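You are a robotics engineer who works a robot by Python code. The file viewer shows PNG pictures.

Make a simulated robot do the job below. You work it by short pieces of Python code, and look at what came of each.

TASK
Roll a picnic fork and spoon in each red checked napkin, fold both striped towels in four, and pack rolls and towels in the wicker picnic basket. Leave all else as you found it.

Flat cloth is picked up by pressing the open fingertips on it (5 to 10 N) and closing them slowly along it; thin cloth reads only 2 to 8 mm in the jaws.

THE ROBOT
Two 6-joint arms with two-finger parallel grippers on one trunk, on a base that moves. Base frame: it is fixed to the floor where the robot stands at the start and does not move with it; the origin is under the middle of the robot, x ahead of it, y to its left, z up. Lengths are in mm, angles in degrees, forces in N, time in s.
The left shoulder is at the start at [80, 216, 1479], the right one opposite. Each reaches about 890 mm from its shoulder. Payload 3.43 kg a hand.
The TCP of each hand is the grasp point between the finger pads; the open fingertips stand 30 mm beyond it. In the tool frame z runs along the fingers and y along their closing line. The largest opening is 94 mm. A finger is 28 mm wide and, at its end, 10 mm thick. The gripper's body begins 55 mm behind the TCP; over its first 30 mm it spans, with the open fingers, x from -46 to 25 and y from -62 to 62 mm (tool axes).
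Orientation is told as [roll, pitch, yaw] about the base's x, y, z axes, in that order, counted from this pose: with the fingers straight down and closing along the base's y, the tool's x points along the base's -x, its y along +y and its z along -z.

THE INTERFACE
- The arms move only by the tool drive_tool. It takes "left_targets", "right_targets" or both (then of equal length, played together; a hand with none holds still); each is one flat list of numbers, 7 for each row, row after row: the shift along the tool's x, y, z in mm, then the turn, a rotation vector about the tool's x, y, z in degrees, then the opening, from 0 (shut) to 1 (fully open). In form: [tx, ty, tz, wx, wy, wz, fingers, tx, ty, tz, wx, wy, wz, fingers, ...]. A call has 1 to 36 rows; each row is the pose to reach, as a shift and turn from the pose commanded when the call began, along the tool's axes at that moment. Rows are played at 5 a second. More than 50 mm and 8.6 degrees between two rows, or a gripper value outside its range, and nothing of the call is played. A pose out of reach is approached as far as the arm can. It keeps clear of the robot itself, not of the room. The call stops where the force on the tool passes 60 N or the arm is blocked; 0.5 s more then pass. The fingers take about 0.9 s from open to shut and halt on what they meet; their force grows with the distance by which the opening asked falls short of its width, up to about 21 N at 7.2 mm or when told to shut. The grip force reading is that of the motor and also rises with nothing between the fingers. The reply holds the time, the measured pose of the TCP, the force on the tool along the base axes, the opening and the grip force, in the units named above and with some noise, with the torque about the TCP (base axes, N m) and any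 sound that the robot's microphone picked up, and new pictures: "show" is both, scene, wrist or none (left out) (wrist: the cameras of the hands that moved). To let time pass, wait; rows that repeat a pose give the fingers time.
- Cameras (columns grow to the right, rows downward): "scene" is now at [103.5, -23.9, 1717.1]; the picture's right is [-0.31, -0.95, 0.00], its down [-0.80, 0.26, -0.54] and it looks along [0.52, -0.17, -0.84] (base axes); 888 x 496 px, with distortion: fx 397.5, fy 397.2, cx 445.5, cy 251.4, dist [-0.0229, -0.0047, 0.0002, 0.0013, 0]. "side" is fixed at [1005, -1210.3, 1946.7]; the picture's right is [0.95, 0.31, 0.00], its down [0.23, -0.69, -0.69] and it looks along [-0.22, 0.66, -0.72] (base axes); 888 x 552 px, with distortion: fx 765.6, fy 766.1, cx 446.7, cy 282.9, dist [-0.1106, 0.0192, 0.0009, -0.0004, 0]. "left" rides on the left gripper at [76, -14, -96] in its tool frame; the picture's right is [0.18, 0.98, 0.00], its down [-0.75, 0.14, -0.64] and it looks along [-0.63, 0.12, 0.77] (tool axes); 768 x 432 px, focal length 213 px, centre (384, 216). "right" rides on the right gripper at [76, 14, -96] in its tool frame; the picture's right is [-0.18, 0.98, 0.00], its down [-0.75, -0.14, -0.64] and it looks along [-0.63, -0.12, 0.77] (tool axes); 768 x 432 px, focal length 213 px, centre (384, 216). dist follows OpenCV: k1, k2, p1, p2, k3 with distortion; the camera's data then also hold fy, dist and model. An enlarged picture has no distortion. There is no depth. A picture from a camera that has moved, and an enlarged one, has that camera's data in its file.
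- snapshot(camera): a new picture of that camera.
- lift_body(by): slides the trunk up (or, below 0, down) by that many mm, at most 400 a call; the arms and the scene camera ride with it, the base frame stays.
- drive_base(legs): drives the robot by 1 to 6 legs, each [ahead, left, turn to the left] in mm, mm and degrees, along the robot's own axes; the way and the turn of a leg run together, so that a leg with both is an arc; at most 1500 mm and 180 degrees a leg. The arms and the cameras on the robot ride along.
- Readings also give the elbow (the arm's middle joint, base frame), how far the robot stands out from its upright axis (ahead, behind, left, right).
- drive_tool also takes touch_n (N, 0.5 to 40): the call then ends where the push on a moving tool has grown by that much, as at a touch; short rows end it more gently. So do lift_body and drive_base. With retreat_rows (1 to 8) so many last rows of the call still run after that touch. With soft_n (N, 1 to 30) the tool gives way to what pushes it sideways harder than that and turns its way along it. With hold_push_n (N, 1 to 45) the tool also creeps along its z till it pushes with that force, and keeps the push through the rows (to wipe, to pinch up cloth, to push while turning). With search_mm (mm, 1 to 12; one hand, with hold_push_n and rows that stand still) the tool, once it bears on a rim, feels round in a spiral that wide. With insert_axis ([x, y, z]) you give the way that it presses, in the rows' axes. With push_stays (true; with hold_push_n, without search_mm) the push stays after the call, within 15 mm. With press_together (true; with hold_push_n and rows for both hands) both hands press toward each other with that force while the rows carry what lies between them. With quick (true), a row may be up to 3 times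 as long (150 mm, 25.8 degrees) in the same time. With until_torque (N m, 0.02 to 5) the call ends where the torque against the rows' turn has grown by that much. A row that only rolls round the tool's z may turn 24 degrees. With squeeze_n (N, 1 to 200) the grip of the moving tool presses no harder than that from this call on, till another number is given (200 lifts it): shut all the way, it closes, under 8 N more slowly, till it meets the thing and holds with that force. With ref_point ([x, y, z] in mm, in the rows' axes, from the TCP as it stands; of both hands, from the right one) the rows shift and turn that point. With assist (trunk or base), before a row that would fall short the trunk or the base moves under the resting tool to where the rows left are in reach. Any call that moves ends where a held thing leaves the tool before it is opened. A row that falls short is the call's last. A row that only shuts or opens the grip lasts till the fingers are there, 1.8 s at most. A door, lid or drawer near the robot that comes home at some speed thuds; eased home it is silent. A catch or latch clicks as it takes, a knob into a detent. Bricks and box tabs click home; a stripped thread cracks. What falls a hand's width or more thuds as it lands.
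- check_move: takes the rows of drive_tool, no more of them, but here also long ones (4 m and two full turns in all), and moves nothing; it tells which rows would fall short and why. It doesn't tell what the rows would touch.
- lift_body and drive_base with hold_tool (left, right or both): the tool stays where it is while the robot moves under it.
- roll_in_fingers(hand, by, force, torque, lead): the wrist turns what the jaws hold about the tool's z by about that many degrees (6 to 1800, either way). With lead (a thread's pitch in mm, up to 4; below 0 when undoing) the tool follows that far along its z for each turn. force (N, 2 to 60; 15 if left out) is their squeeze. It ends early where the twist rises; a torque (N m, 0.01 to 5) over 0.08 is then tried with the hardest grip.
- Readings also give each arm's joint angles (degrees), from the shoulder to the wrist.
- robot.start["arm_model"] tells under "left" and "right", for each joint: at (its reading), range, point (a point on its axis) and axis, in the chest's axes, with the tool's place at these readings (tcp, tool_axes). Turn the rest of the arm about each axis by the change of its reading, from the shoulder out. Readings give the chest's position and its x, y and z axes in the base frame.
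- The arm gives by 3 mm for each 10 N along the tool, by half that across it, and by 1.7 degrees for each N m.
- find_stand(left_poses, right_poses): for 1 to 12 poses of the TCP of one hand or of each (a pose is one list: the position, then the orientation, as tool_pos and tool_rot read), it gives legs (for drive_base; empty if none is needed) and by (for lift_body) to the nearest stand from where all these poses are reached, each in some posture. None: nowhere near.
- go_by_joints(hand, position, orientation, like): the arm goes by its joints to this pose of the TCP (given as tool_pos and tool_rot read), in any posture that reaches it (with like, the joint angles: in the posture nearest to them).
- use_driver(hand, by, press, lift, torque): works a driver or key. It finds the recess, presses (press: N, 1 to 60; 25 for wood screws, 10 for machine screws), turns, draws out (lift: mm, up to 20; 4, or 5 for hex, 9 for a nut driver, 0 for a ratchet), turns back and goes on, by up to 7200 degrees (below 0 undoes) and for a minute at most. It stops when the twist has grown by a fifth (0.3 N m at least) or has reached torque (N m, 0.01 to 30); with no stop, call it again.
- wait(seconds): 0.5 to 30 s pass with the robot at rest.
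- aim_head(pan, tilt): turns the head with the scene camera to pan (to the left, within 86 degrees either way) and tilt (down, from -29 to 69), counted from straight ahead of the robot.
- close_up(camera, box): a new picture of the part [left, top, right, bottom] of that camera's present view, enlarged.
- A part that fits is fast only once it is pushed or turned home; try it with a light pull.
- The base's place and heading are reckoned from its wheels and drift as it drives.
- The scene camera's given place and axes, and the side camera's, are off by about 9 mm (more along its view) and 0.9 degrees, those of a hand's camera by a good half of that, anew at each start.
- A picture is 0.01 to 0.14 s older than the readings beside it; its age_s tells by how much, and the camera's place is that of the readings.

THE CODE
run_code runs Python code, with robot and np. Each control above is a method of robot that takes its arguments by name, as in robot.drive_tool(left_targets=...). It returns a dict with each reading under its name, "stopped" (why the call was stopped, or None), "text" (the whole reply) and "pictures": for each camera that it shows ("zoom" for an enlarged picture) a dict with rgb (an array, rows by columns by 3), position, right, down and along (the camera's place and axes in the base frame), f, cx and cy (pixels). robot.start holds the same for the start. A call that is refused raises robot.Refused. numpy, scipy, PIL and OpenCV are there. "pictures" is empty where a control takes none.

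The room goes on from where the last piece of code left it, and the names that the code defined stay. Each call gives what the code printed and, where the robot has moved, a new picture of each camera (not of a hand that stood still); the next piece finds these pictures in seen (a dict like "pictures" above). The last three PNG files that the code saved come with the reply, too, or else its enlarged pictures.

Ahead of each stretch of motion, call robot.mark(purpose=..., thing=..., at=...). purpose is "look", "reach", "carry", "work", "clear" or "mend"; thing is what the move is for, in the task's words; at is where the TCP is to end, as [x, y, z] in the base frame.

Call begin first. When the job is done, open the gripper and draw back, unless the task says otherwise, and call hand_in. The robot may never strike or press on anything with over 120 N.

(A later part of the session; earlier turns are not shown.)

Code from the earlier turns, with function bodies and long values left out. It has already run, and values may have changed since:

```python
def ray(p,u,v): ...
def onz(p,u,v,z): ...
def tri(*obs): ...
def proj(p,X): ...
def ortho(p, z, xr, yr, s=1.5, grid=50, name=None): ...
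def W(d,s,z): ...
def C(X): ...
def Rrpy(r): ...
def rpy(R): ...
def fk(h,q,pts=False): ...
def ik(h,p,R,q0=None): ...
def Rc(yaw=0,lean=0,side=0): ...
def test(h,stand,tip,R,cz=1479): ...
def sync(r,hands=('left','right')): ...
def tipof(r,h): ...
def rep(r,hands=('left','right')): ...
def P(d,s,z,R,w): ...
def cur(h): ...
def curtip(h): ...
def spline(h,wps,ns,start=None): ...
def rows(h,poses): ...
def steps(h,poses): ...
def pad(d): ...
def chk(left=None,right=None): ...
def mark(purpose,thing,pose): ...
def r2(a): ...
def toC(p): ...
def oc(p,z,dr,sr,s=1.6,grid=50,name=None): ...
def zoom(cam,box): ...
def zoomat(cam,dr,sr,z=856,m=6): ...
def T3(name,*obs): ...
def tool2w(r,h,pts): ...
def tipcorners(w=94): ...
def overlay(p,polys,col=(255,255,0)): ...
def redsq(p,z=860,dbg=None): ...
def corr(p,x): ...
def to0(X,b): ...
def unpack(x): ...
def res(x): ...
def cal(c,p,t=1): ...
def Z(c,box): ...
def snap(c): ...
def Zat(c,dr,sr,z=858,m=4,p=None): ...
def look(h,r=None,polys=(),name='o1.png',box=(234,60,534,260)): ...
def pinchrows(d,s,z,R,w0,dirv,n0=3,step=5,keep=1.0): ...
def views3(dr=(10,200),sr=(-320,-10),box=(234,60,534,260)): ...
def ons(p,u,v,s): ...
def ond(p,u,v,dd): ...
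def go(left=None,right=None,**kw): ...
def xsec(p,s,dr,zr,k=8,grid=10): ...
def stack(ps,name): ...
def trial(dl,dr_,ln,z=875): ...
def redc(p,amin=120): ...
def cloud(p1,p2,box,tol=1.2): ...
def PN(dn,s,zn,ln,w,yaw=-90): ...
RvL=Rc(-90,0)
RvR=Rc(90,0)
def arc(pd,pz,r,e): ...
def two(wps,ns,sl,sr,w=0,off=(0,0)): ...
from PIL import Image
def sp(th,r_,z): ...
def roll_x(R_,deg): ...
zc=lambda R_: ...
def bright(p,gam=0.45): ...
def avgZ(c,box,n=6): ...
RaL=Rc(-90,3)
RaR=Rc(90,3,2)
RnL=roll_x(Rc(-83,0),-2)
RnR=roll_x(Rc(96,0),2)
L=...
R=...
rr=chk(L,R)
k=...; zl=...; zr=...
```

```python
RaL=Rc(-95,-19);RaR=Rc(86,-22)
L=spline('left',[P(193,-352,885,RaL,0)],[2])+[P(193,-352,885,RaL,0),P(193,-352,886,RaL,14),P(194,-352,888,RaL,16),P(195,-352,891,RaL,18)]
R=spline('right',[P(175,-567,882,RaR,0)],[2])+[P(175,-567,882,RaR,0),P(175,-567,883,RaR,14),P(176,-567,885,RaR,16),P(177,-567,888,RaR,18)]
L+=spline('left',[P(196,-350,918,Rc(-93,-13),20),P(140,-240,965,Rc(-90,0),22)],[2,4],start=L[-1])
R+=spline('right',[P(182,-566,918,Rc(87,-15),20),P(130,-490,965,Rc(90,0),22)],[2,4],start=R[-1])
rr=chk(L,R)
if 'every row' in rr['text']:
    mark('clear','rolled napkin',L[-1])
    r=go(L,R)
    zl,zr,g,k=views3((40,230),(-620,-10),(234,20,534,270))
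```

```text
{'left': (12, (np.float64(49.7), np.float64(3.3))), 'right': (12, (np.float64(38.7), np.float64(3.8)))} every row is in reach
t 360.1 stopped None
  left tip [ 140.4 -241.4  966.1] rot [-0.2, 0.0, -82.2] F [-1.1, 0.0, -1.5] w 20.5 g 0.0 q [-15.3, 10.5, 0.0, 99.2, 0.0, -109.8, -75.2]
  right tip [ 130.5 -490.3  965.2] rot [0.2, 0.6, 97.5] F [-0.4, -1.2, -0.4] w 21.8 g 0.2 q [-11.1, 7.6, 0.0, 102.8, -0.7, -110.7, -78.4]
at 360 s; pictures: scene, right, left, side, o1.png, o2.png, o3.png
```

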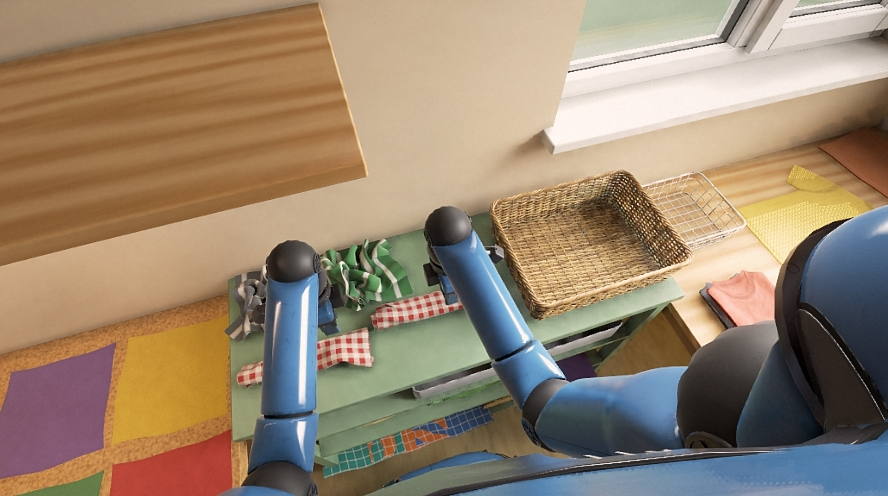

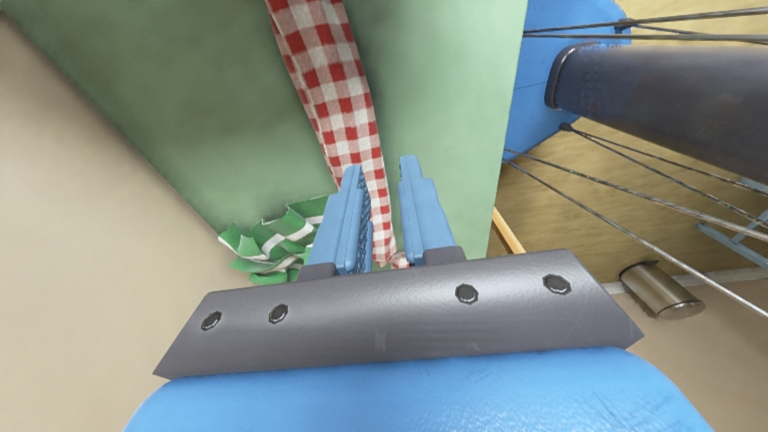

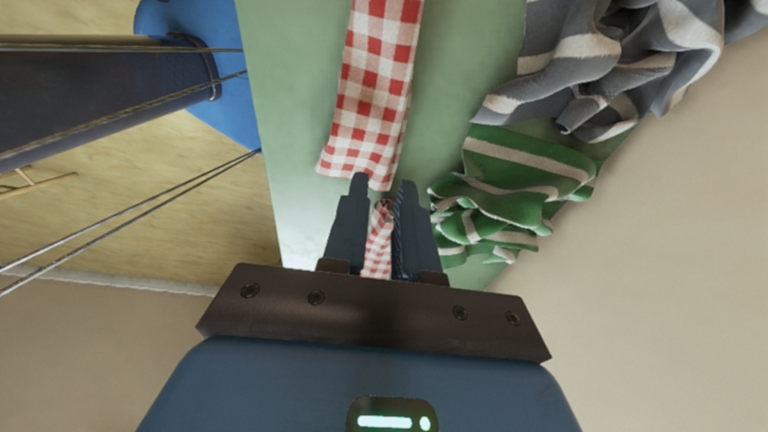

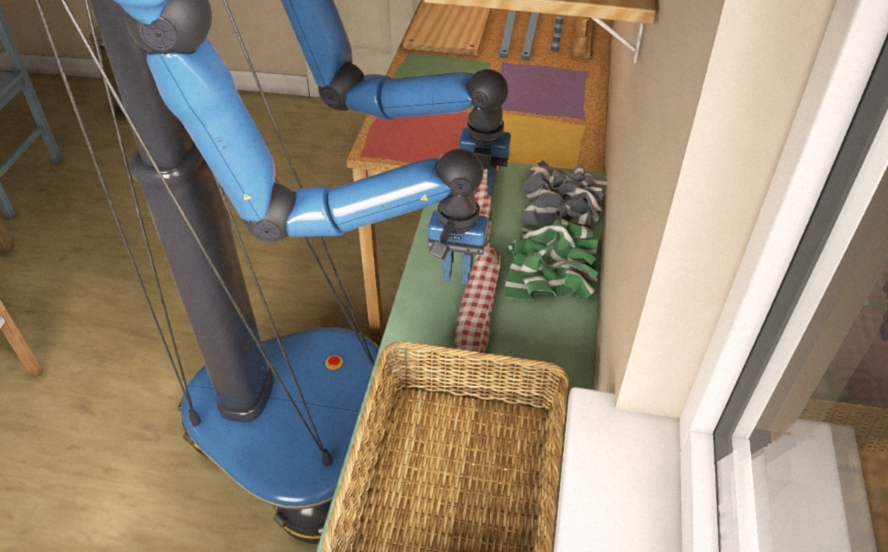

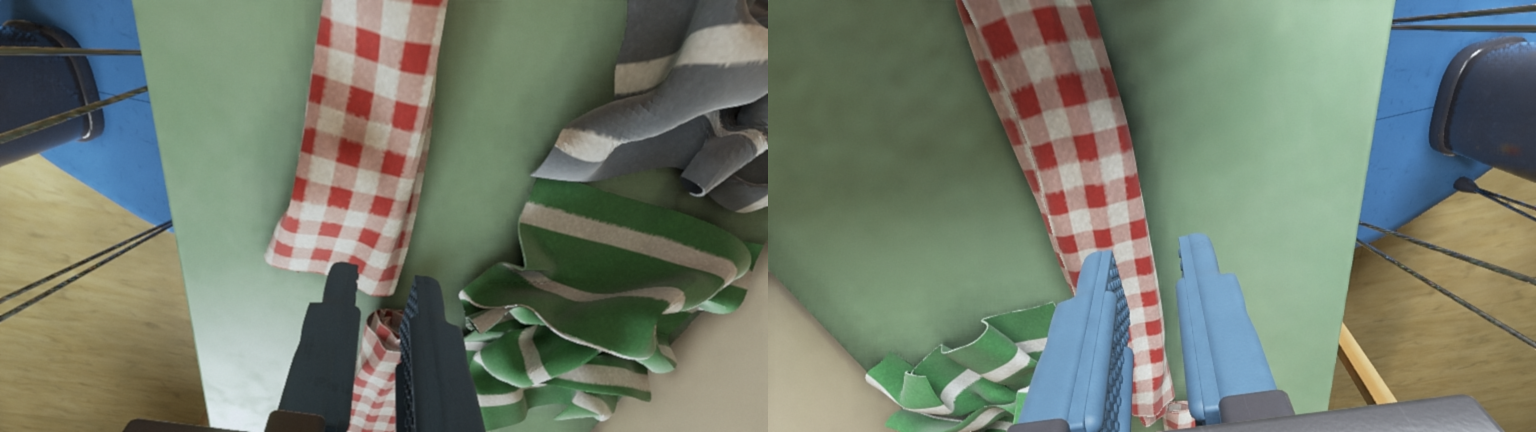

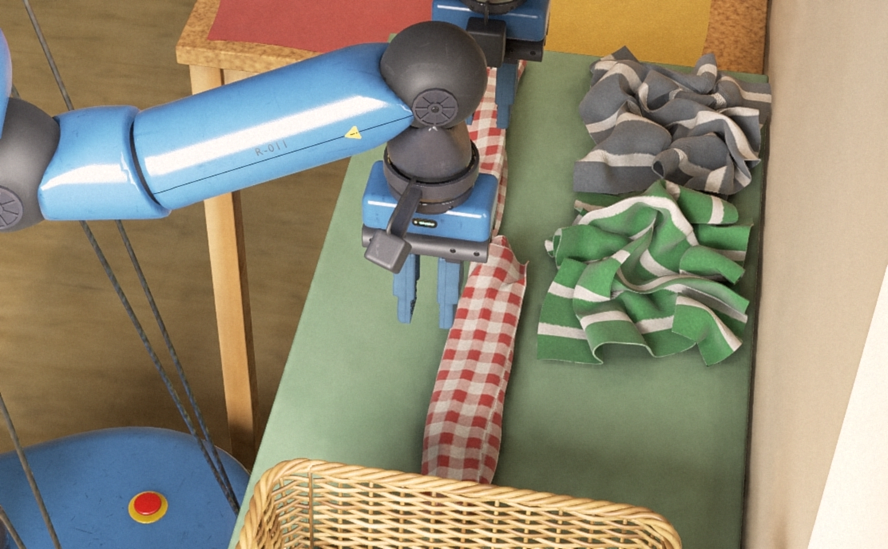

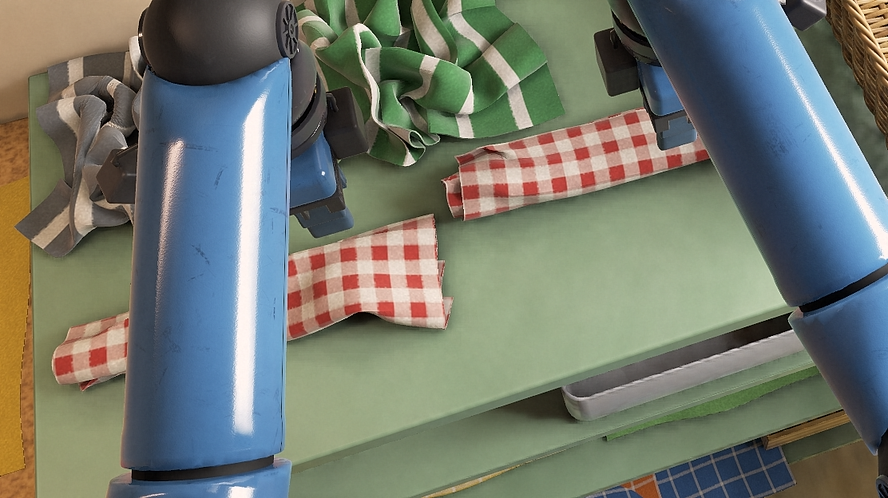

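```python
k1=Z('scene',(325,318,385,378)); k2=Z('scene',(228,350,278,398))
Image.fromarray(np.vstack([k1['rgb'],k2['rgb']])).save('a.png')
g1=Z('side',(440,150,510,260)); Image.fromarray(g1['rgb']).save('b.png')
zl1=Z('left',(290,0,450,200)); Image.fromarray(zl1['rgb']).save('c.png')
```

```text
at 360 s; pictures: a.png, b.png, c.png
```

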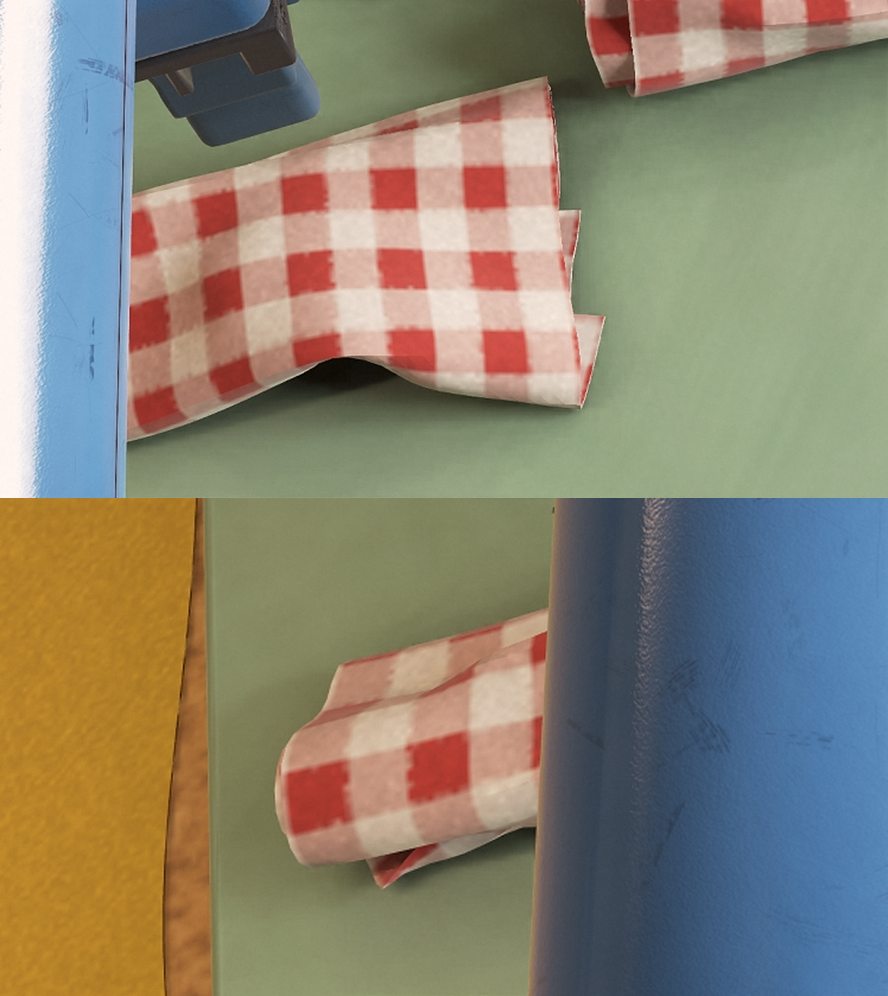

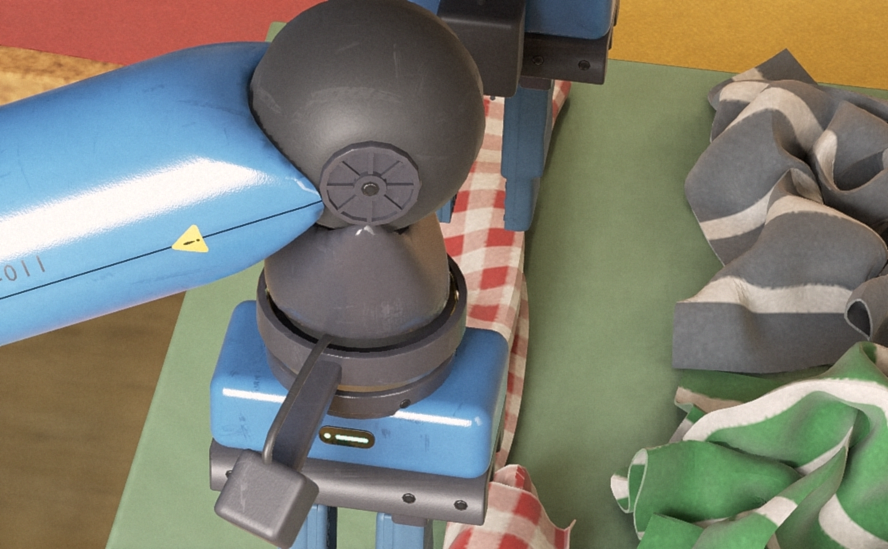

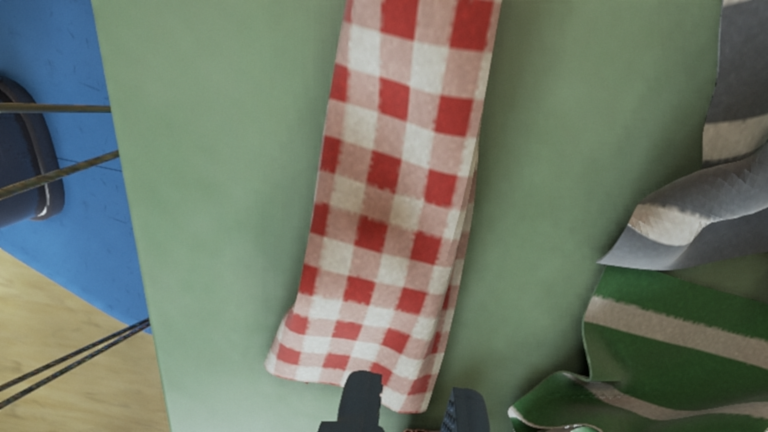

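```python
L=spline('left',[P(132,-110,955,RvL,22),P(128,-62,915,RvL,22)],[4,3])
R=spline('right',[P(120,-330,955,RvR,22),P(118,-262,915,RvR,22)],[4,3])
rr=chk(L,R)
mark('reach','red checked napkin',L[-1])
r=go(L,R)
zl=Z('left',(304,50,464,190)); zr=Z('right',(304,40,464,180)); Image.fromarray(np.vstack([zl['rgb'],zr['rgb']])).save('a.png')
g1=avgZ('side',(440,222,496,258),4); Image.fromarray(bright(g1,0.7)).save('b.png')
k=Zat('scene',(40,190),(-320,0),z=[860,890]); Image.fromarray(k['rgb']).save('c.png')
```

```text
{'left': (7, (np.float64(40.0), np.float64(0.0))), 'right': (7, (np.float64(47.8), np.float64(0.0)))} every row is in reach
t 362.0 stopped None
  left tip [128.5 -62.4 915.4] rot [-0.2, 0.0, -82.3] F [-0.3, -0.6, -2.0] w 20.5 g 0.1 q [10.1, 6.4, 0.0, 95.1, -0.1, -101.8, -100.6]
  right tip [ 118.  -262.1  913.6] rot [0.3, 0.6, 97.5] F [0.1, -1.2, -0.4] w 21.8 g 0.1 q [-38.8, 21.1, 0.0, 74.5, -0.3, -96.3, -50.5]
at 362 s; pictures: scene, right, left, side, a.png, b.png, c.png
```

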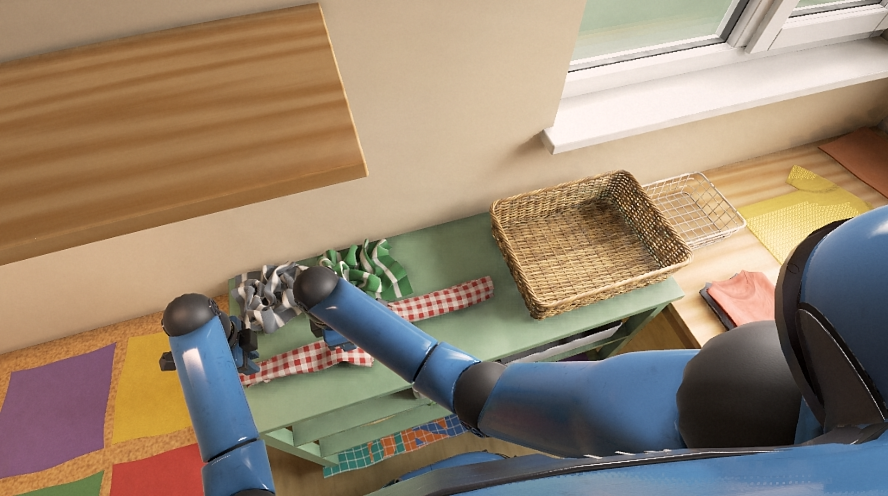

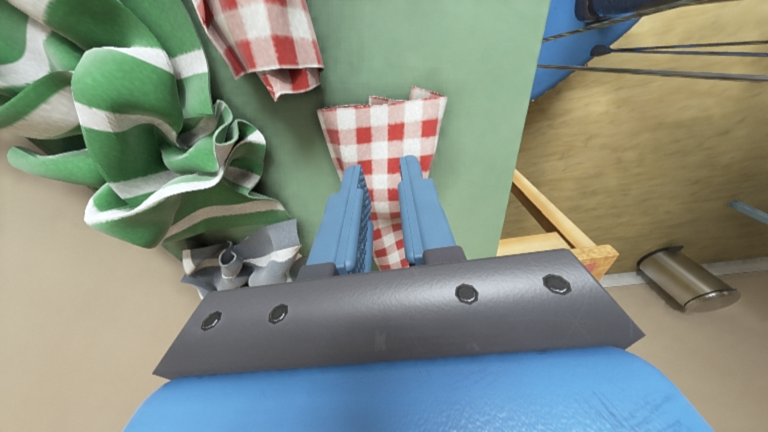

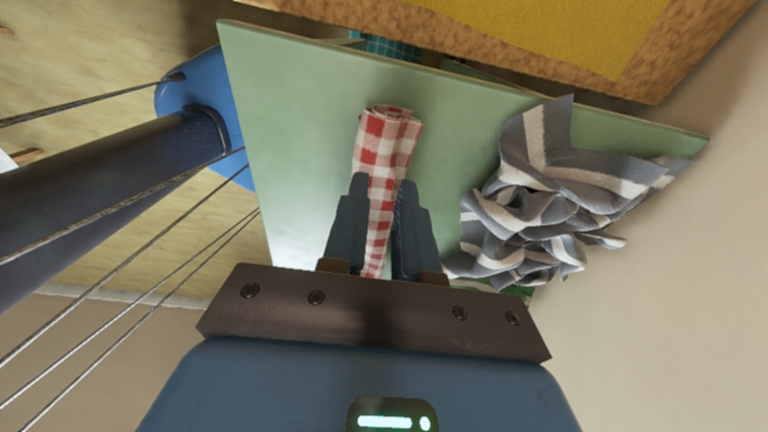

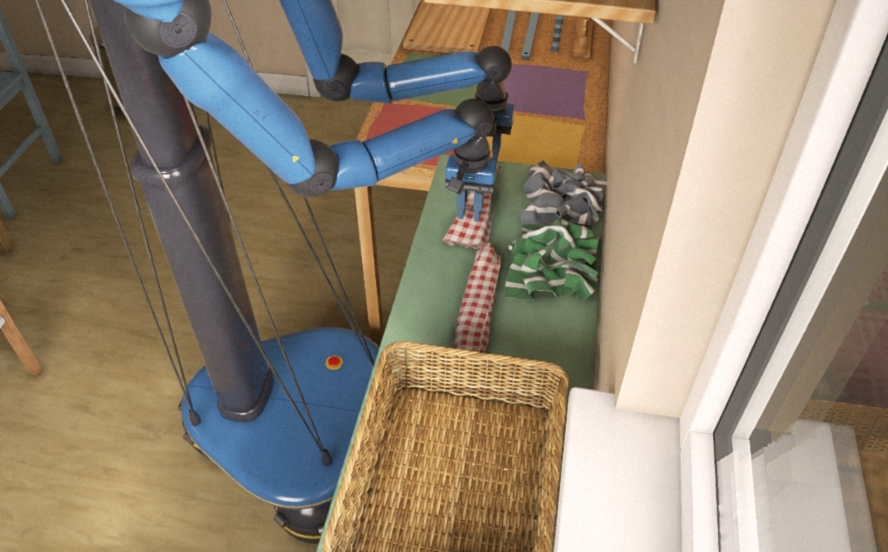

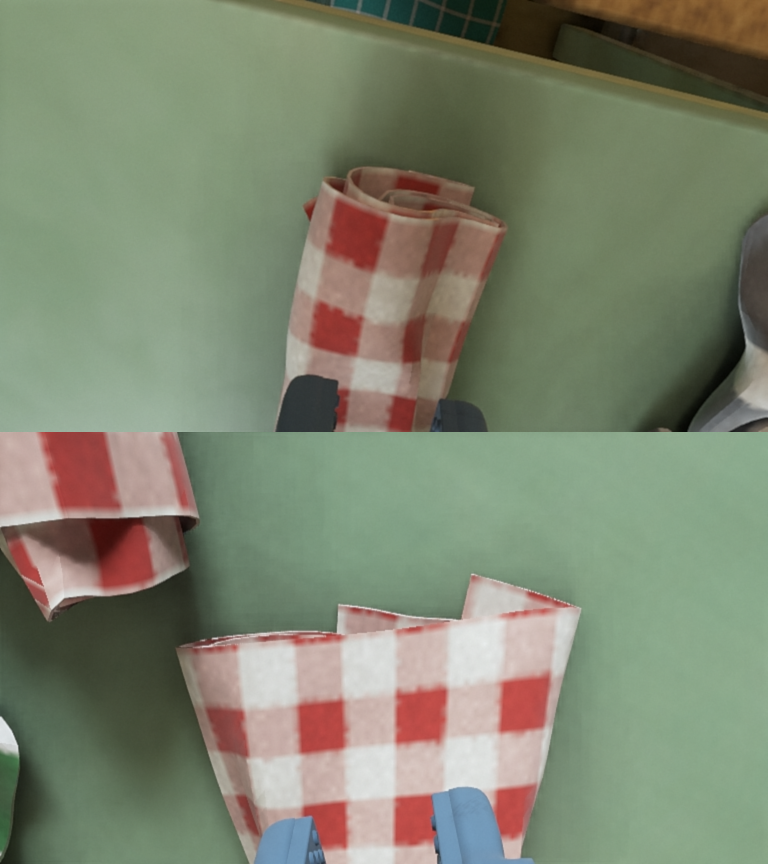

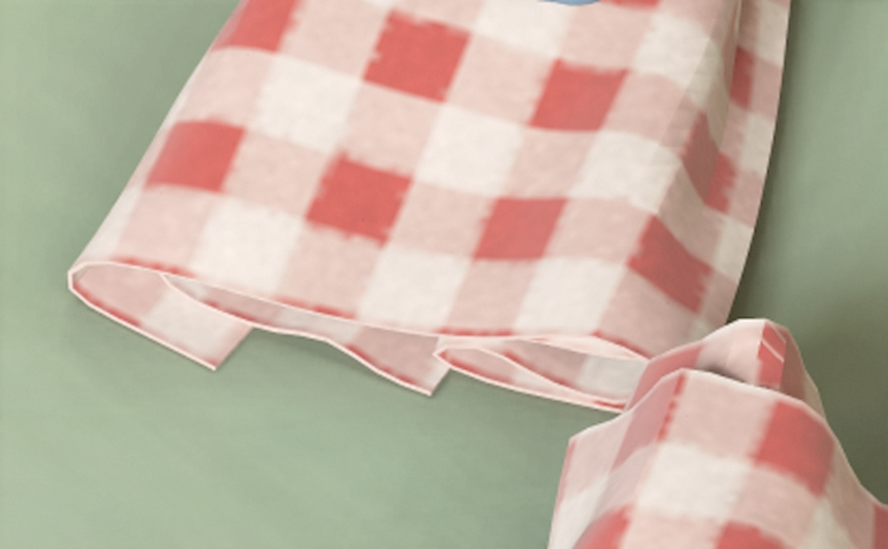

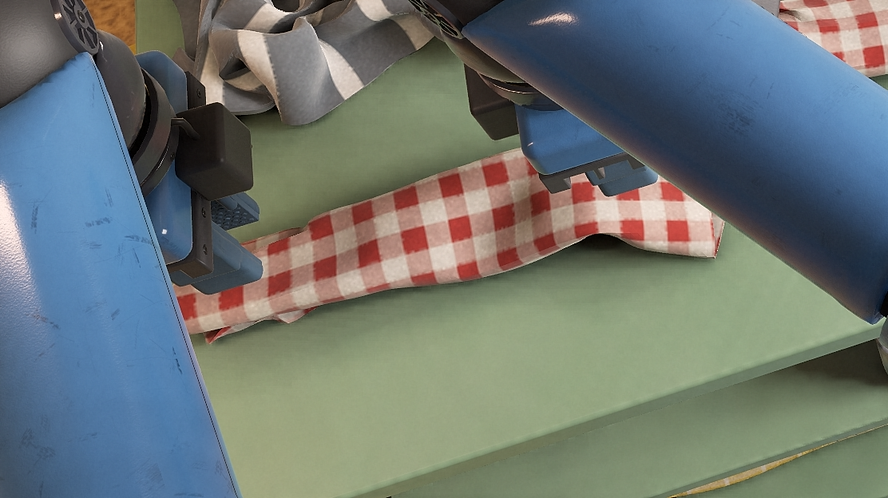

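```python
m1=oc(k,878,(50,180),(-320,0),2.75,20); m2=oc(k1,874,(50,180),(-320,0),2.75,20)
Image.fromarray(np.vstack([m1,m2])).save('a.png')
zl=Z('left',(324,85,444,275)); zr=Z('right',(304,70,464,275))
Image.fromarray(np.hstack([oc(zl,876,(50,180),(-130,0),3.3,10),oc(zr,870,(50,180),(-320,-190),3.3,10)])).save('b.png')
k6=avgZ('scene',(236,360,300,392),4); Image.fromarray(bright(k6,0.7)).save('c.png')
```

```text
at 362 s; pictures: a.png, b.png, c.png
```

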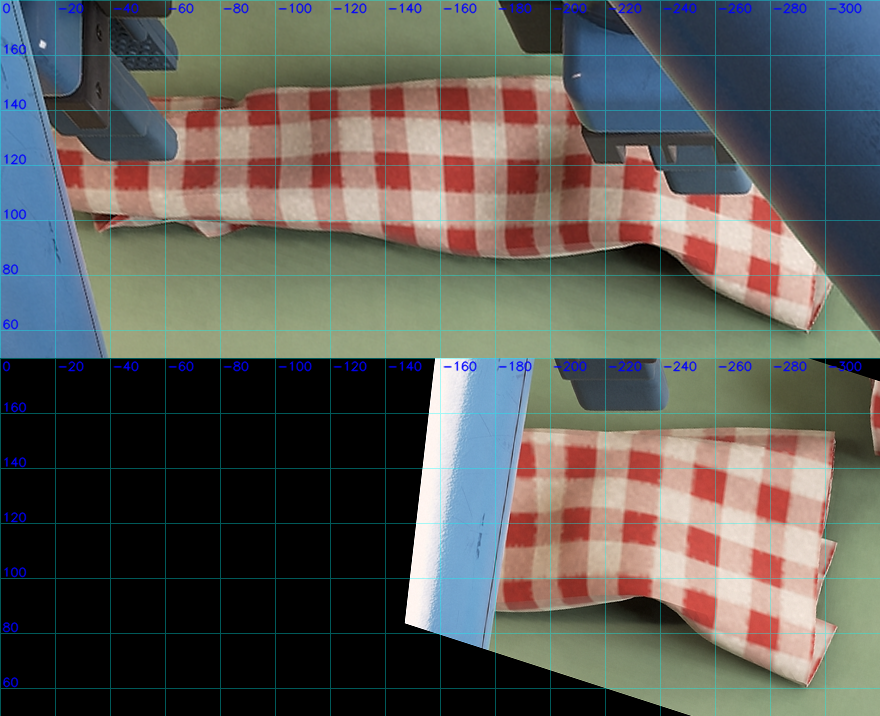

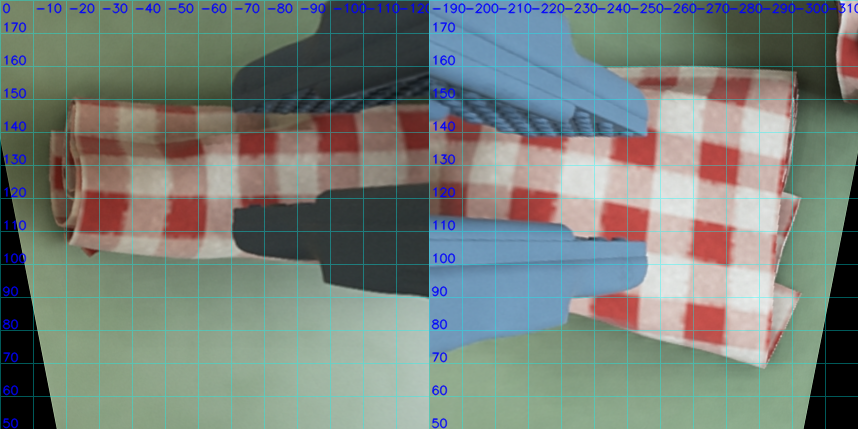

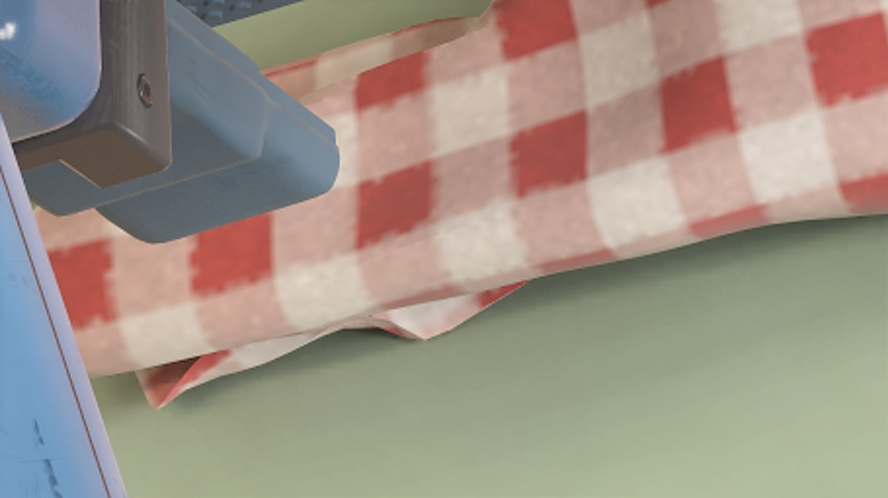

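```python
L=spline('left',[P(127,-48,892,RvL,22),P(127,-46,871,RvL,22)],[2,2])
R=spline('right',[P(122,-278,892,RvR,22),P(122,-281,870,RvR,22)],[2,2])
mark('mend','red checked napkin',P(173,-42,866,RvL,22))
r=go(L,R)
L=spline('left',[P(127,-46,868,RvL,22),P(173,-42,868,RvL,22)],[3,5])
R=spline('right',[P(122,-281,867,RvR,22),P(168,-276,867,RvR,22)],[3,5])
r=go(L,R,hold_push_n=4)
zl,zr,g,k=views3((80,240),(-320,0),(264,90,504,250))
```

```text
t 363.2 stopped None
  left tip [127.1 -46.5 871.5] rot [-0.3, 0.0, -82.3] F [0.0, -1.4, -0.1] w 20.5 g 0.1 q [12.3, 6.6, 0.0, 87.0, -0.1, -93.9, -102.9]
  right tip [ 121.8 -281.7  868.2] rot [0.3, 0.6, 97.5] F [-0.1, -0.5, -0.6] w 21.8 g 0.0 q [-36.6, 20.1, 0.0, 67.9, -0.3, -88.6, -52.6]
t 365.4 stopped None
  left tip [173.2 -42.6 864.4] rot [-0.3, 0.0, -82.2] F [-0.4, -1.6, 1.4] w 20.7 g 0.1 q [11.5, 14.6, 0.0, 75.2, -0.1, -90.1, -102.0]
  right tip [ 168.3 -276.4  863.3] rot [0.3, 0.5, 97.5] F [-2.1, 0.2, 3.2] w 21.6 g 0.0 q [-33.9, 28.8, 0.0, 53.1, -0.2, -82.4, -55.3]
at 365 s; pictures: scene, right, left, side, o1.png, o2.png, o3.png
```

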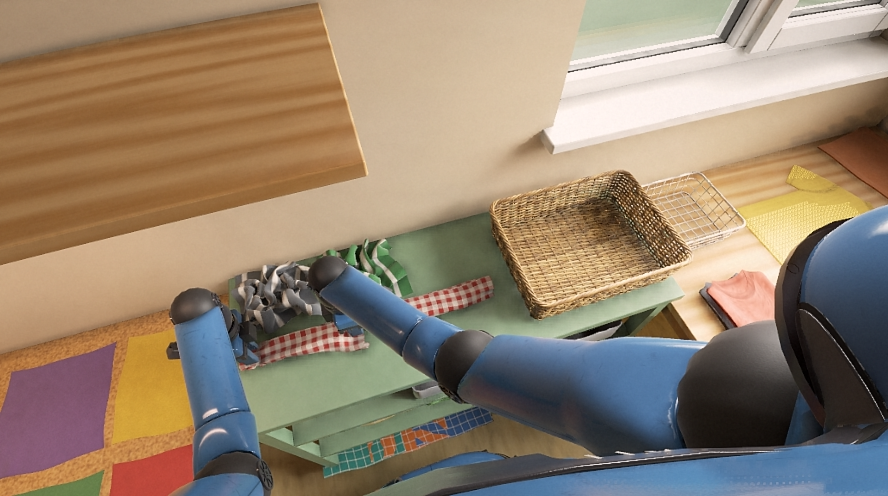

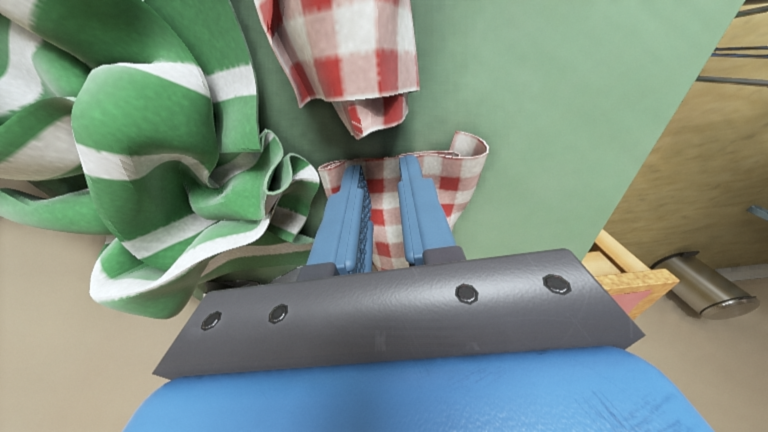

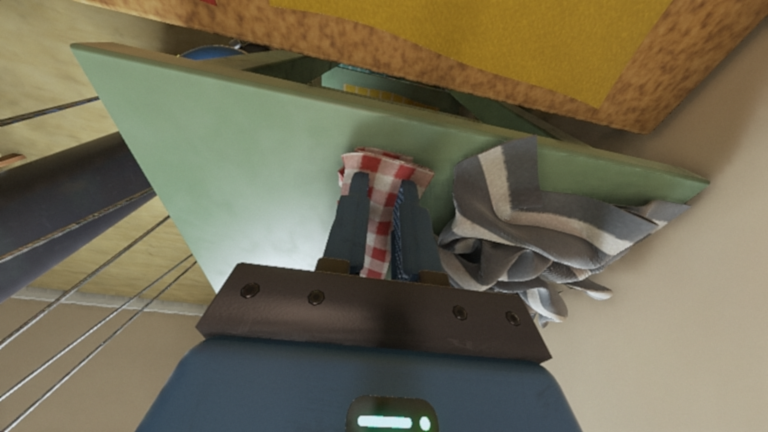

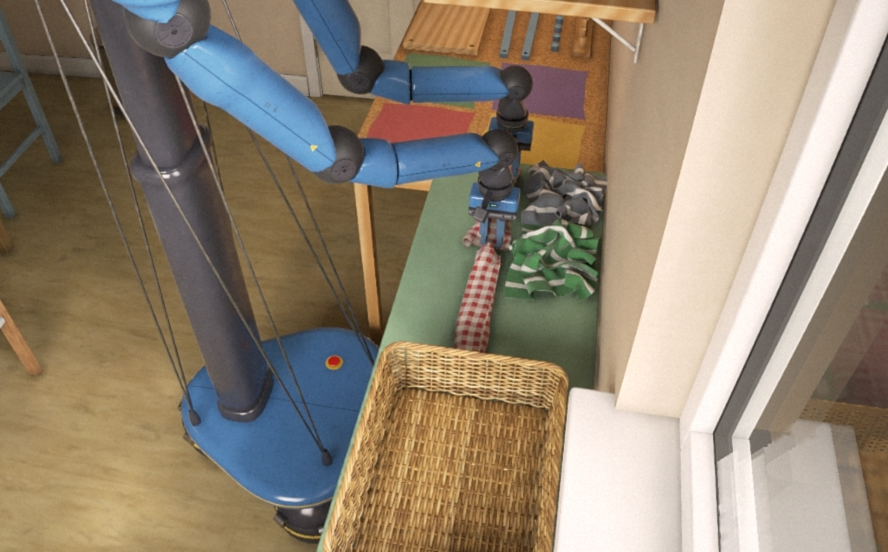

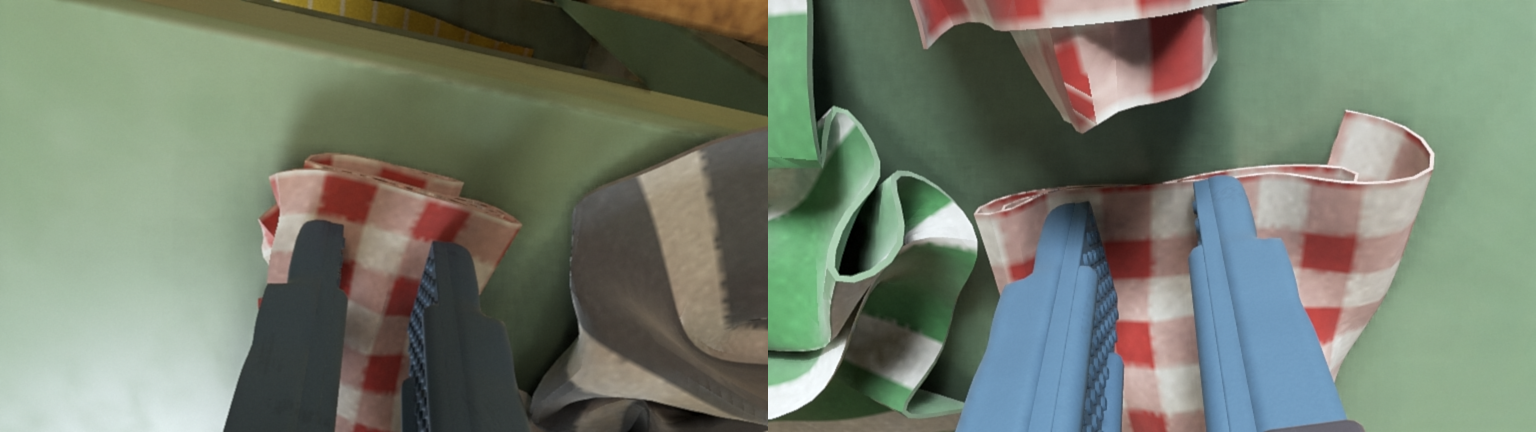

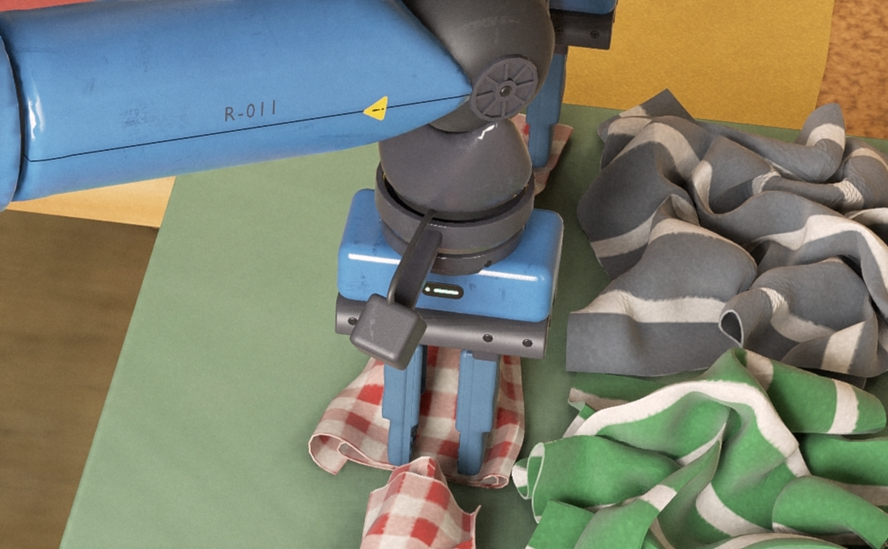

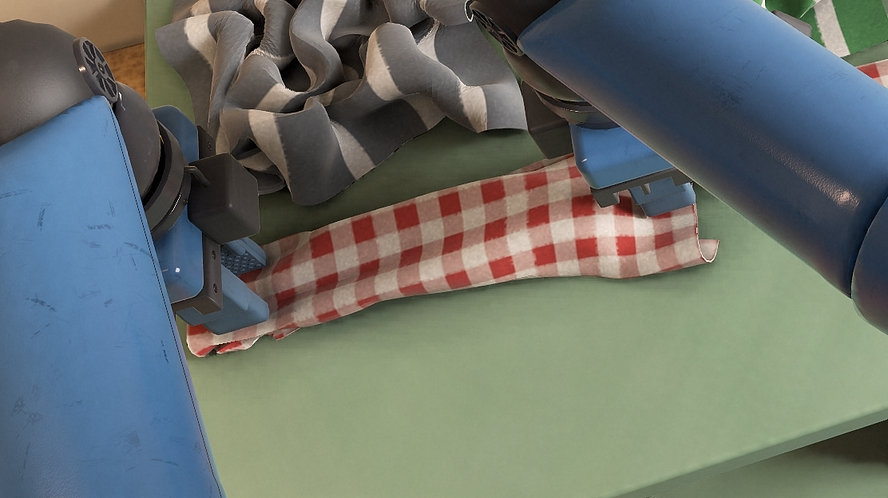

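```python
zl=avgZ('left',(326,135,416,215),4); Image.fromarray(bright(zl,0.7)).save('a.png')
k6=avgZ('scene',(238,346,286,376),4); Image.fromarray(bright(k6,0.7)).save('b.png')
Image.fromarray(np.hstack([oc(zl,865,(120,210),(-80,0),5.5,10),oc(k6,865,(120,210),(-100,0),5.5,10),oc(zr,866,(100,190),(-315,-245),5.5,10)])).save('c.png')
```

```text
at 365 s; pictures: a.png, b.png, c.png
```

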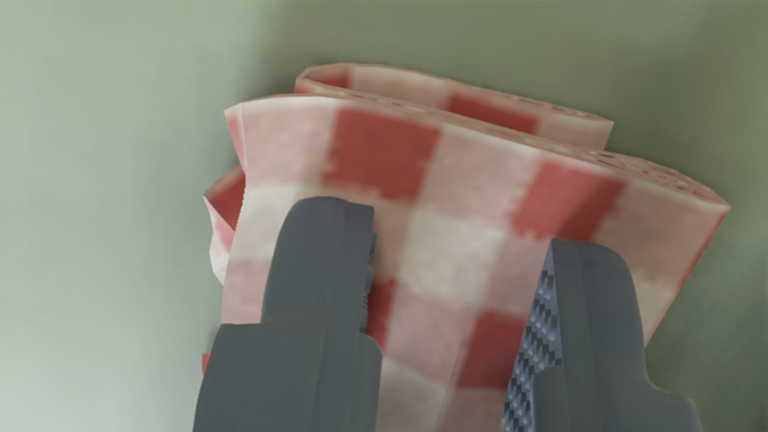

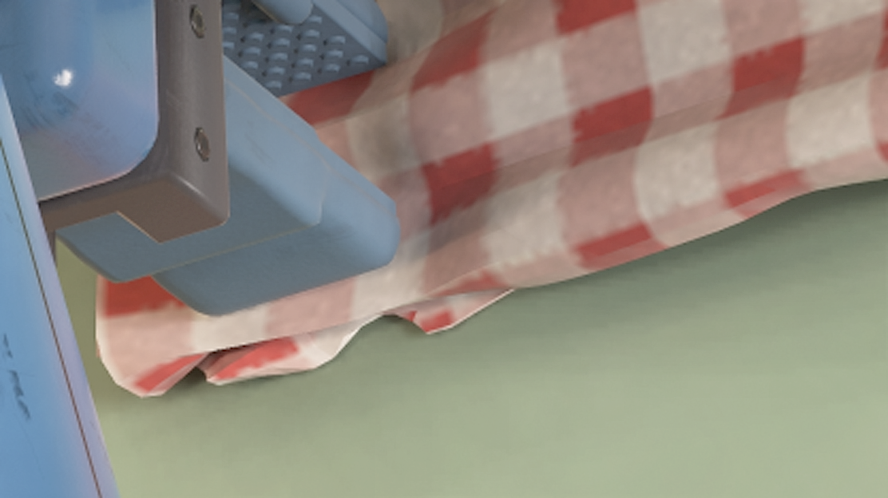

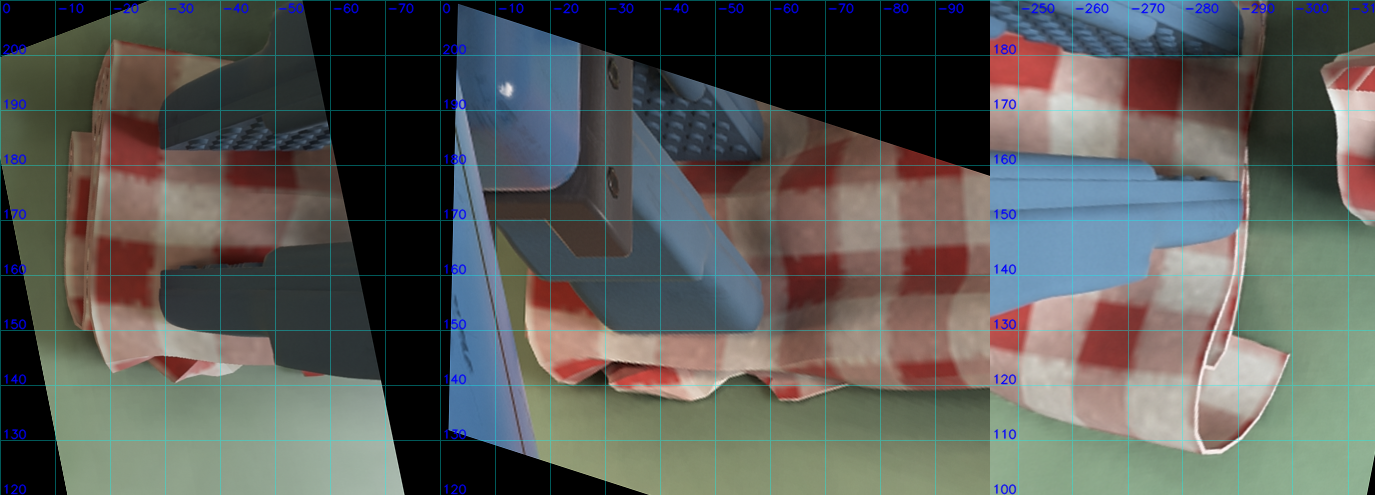

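```python
RsL=Rc(-90,11);RsR=roll_x(Rc(84,0),6)
def inner_pose(df,s,zf,R_,w):
    # pose whose far finger's inner tip edge is at (df,s,zf)
    y=R_[:,1].copy(); yc=C(W(0,0,0)+100*y)/100
    if yc[0]<0: yc=-yc
    c=np.array([df,s,zf])-yc*w/2
    return P(c[0],c[1],c[2],R_,w)
L=spline('left',[P(171,-42,880,Rc(-90,2),20),P(148,-42,882,Rc(-90,9),16),inner_pose(151,-42,868,RsL,15)],[2,2,2])
R=spline('right',[P(166,-275,886,Rc(89,1),22),P(120,-264,892,roll_x(Rc(85,0),5),21),inner_pose(123,-262,867,RsR,21)],[2,2,2])
chk(L,R)
mark('mend','red checked napkin',L[-1])
r=go(L,R)
zl=Z('left',(334,135,434,215)); zr=Z('right',(320,105,450,205)); Image.fromarray(np.hstack([zl['rgb'],zr['rgb']])).save('a.png')
k6=Z('scene',(238,340,300,380)); Image.fromarray(k6['rgb']).save('b.png')
```

```text
{'left': (6, (np.float64(13.7), np.float64(3.5))), 'right': (6, (np.float64(25.6), np.float64(2.8)))} every row is in reach
t 367.1 stopped None
  left tip [143.5 -42.7 866.6] rot [11.0, 0.1, -82.3] F [-0.9, -0.8, -0.1] w 15.5 g 0.0 q [13.9, 2.2, 0.0, 90.7, 2.7, -82.2, -104.6]
  right tip [ 111.1 -261.5  865.5] rot [-5.6, 0.2, 92.1] F [0.7, -0.1, -0.3] w 21.8 g 0.1 q [-41.3, 17.7, 0.0, 70.8, -4.3, -84.9, -42.3]
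at 367 s; pictures: scene, right, left, side, a.png, b.png
```

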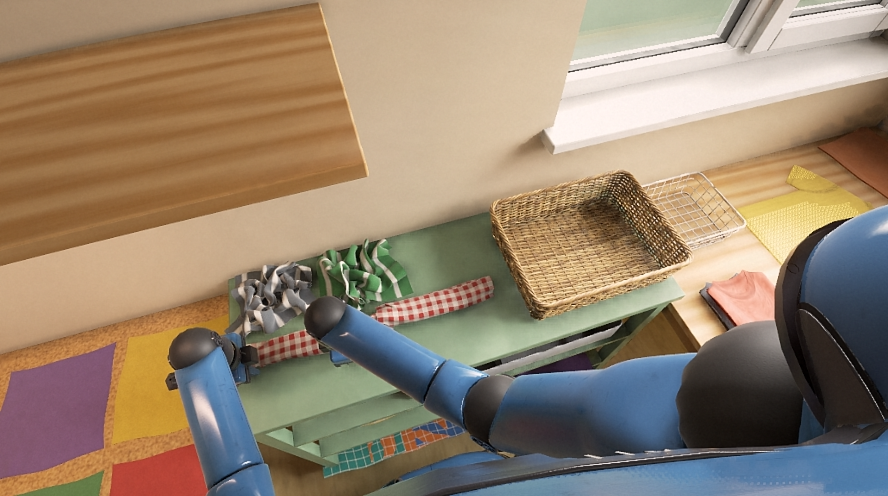

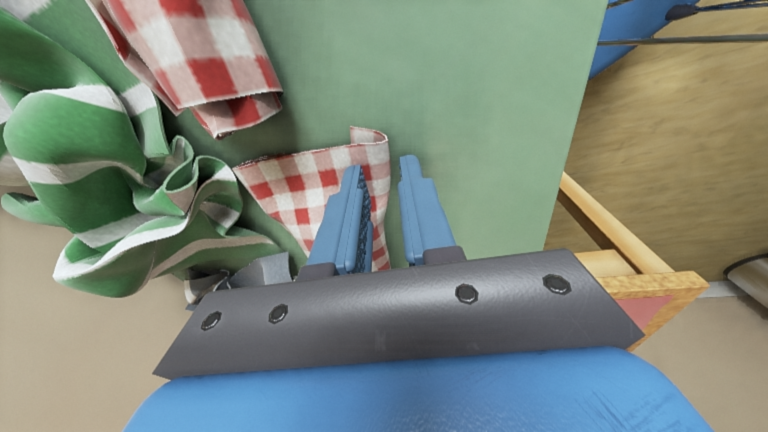

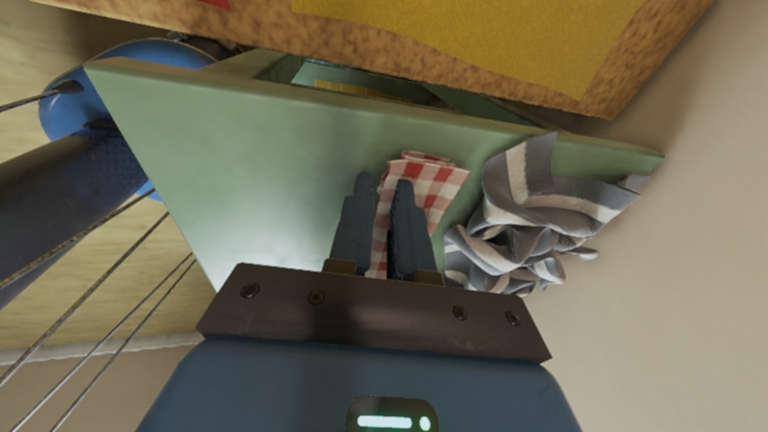

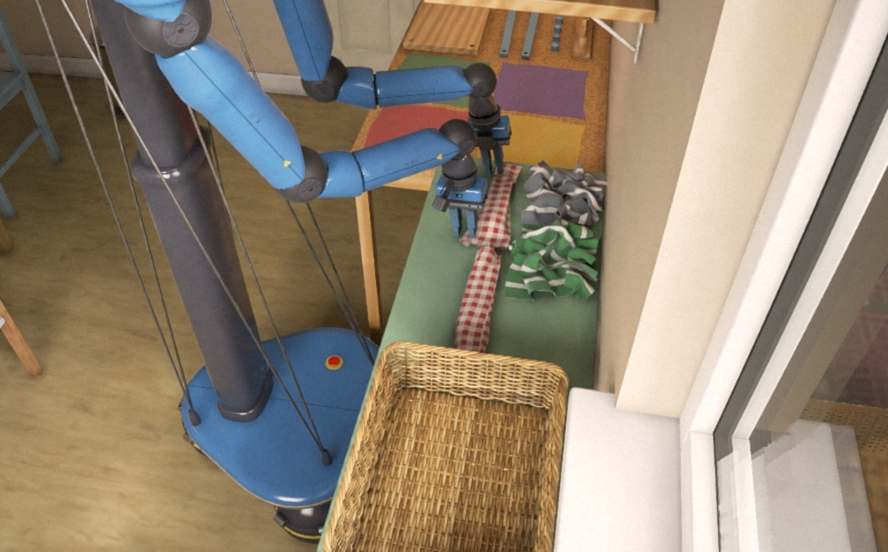

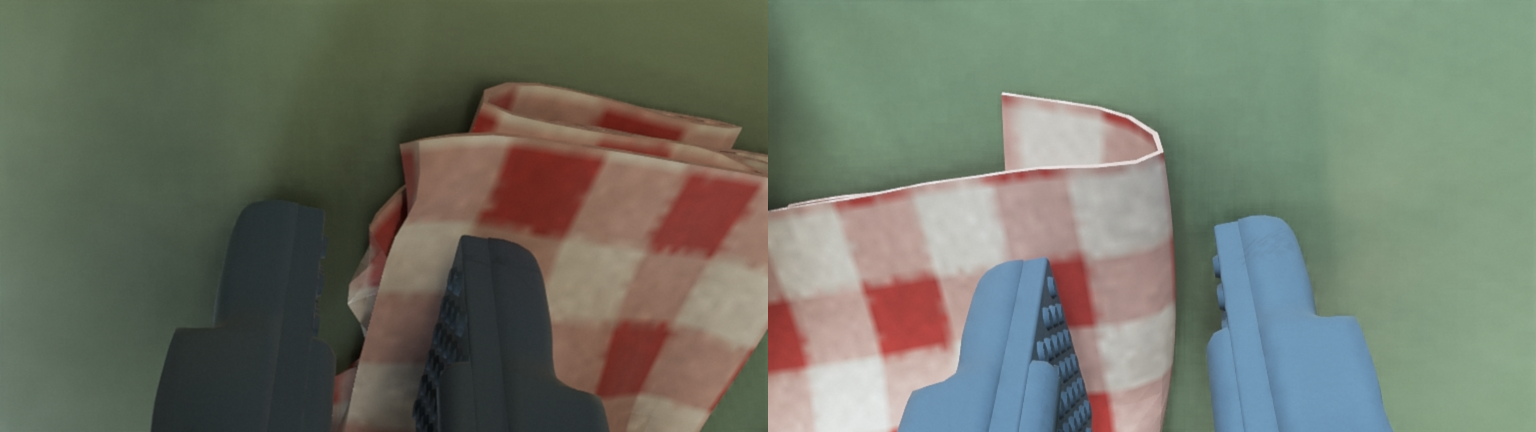

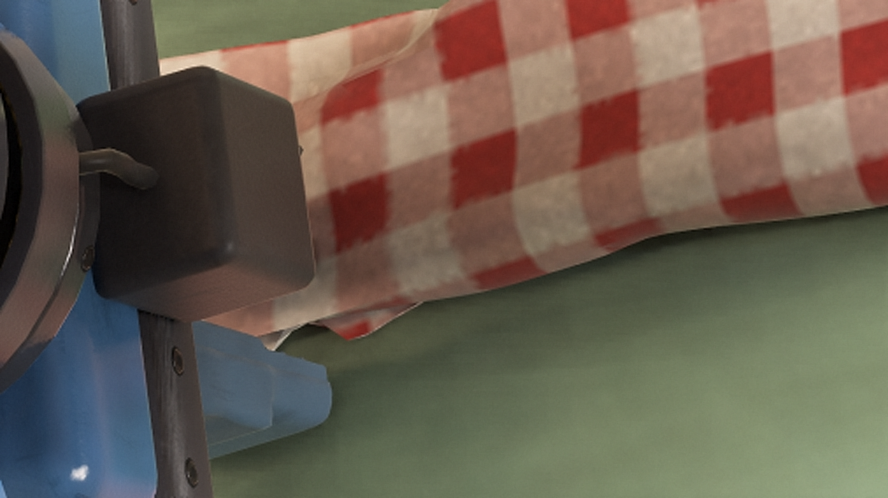

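```python
cl=curtip('left');cr=curtip('right');print(cl,cr)
r=go(pinchrows(cl[0]+0.5,cl[1],864,RsL,15,(1,0),4,4),pinchrows(cr[0]+1,cr[1],863,RsR,21,(0.99,-0.1),4,4)[:7-2]+pinchrows(cr[0]+1,cr[1],863,RsR,21,(0.99,-0.1),4,4)[5:],hold_push_n=6)
zl=Z('left',(334,135,434,215)); zr=Z('right',(320,105,450,205)); Image.fromarray(np.hstack([zl['rgb'],zr['rgb']])).save('a.png')
```

```text
[143.6 -42.  866.6] [ 112.6 -260.9  865.9]
t 369.7 stopped None
  left tip [147.6 -42.8 862.8] rot [11.4, 0.1, -82.3] F [-2.4, -1.6, 5.4] w 2.2 g 20.7 q [13.8, 3.0, 0.0, 88.9, 2.7, -80.9, -104.5]
  right tip [ 118.8 -261.9  861.8] rot [-6.0, -0.2, 92.0] F [-2.3, 0.2, 5.5] w 1.7 g 20.7 q [-40.5, 18.7, 0.0, 68.4, -4.2, -83.0, -42.8]
at 370 s; pictures: scene, right, left, side, a.png
```

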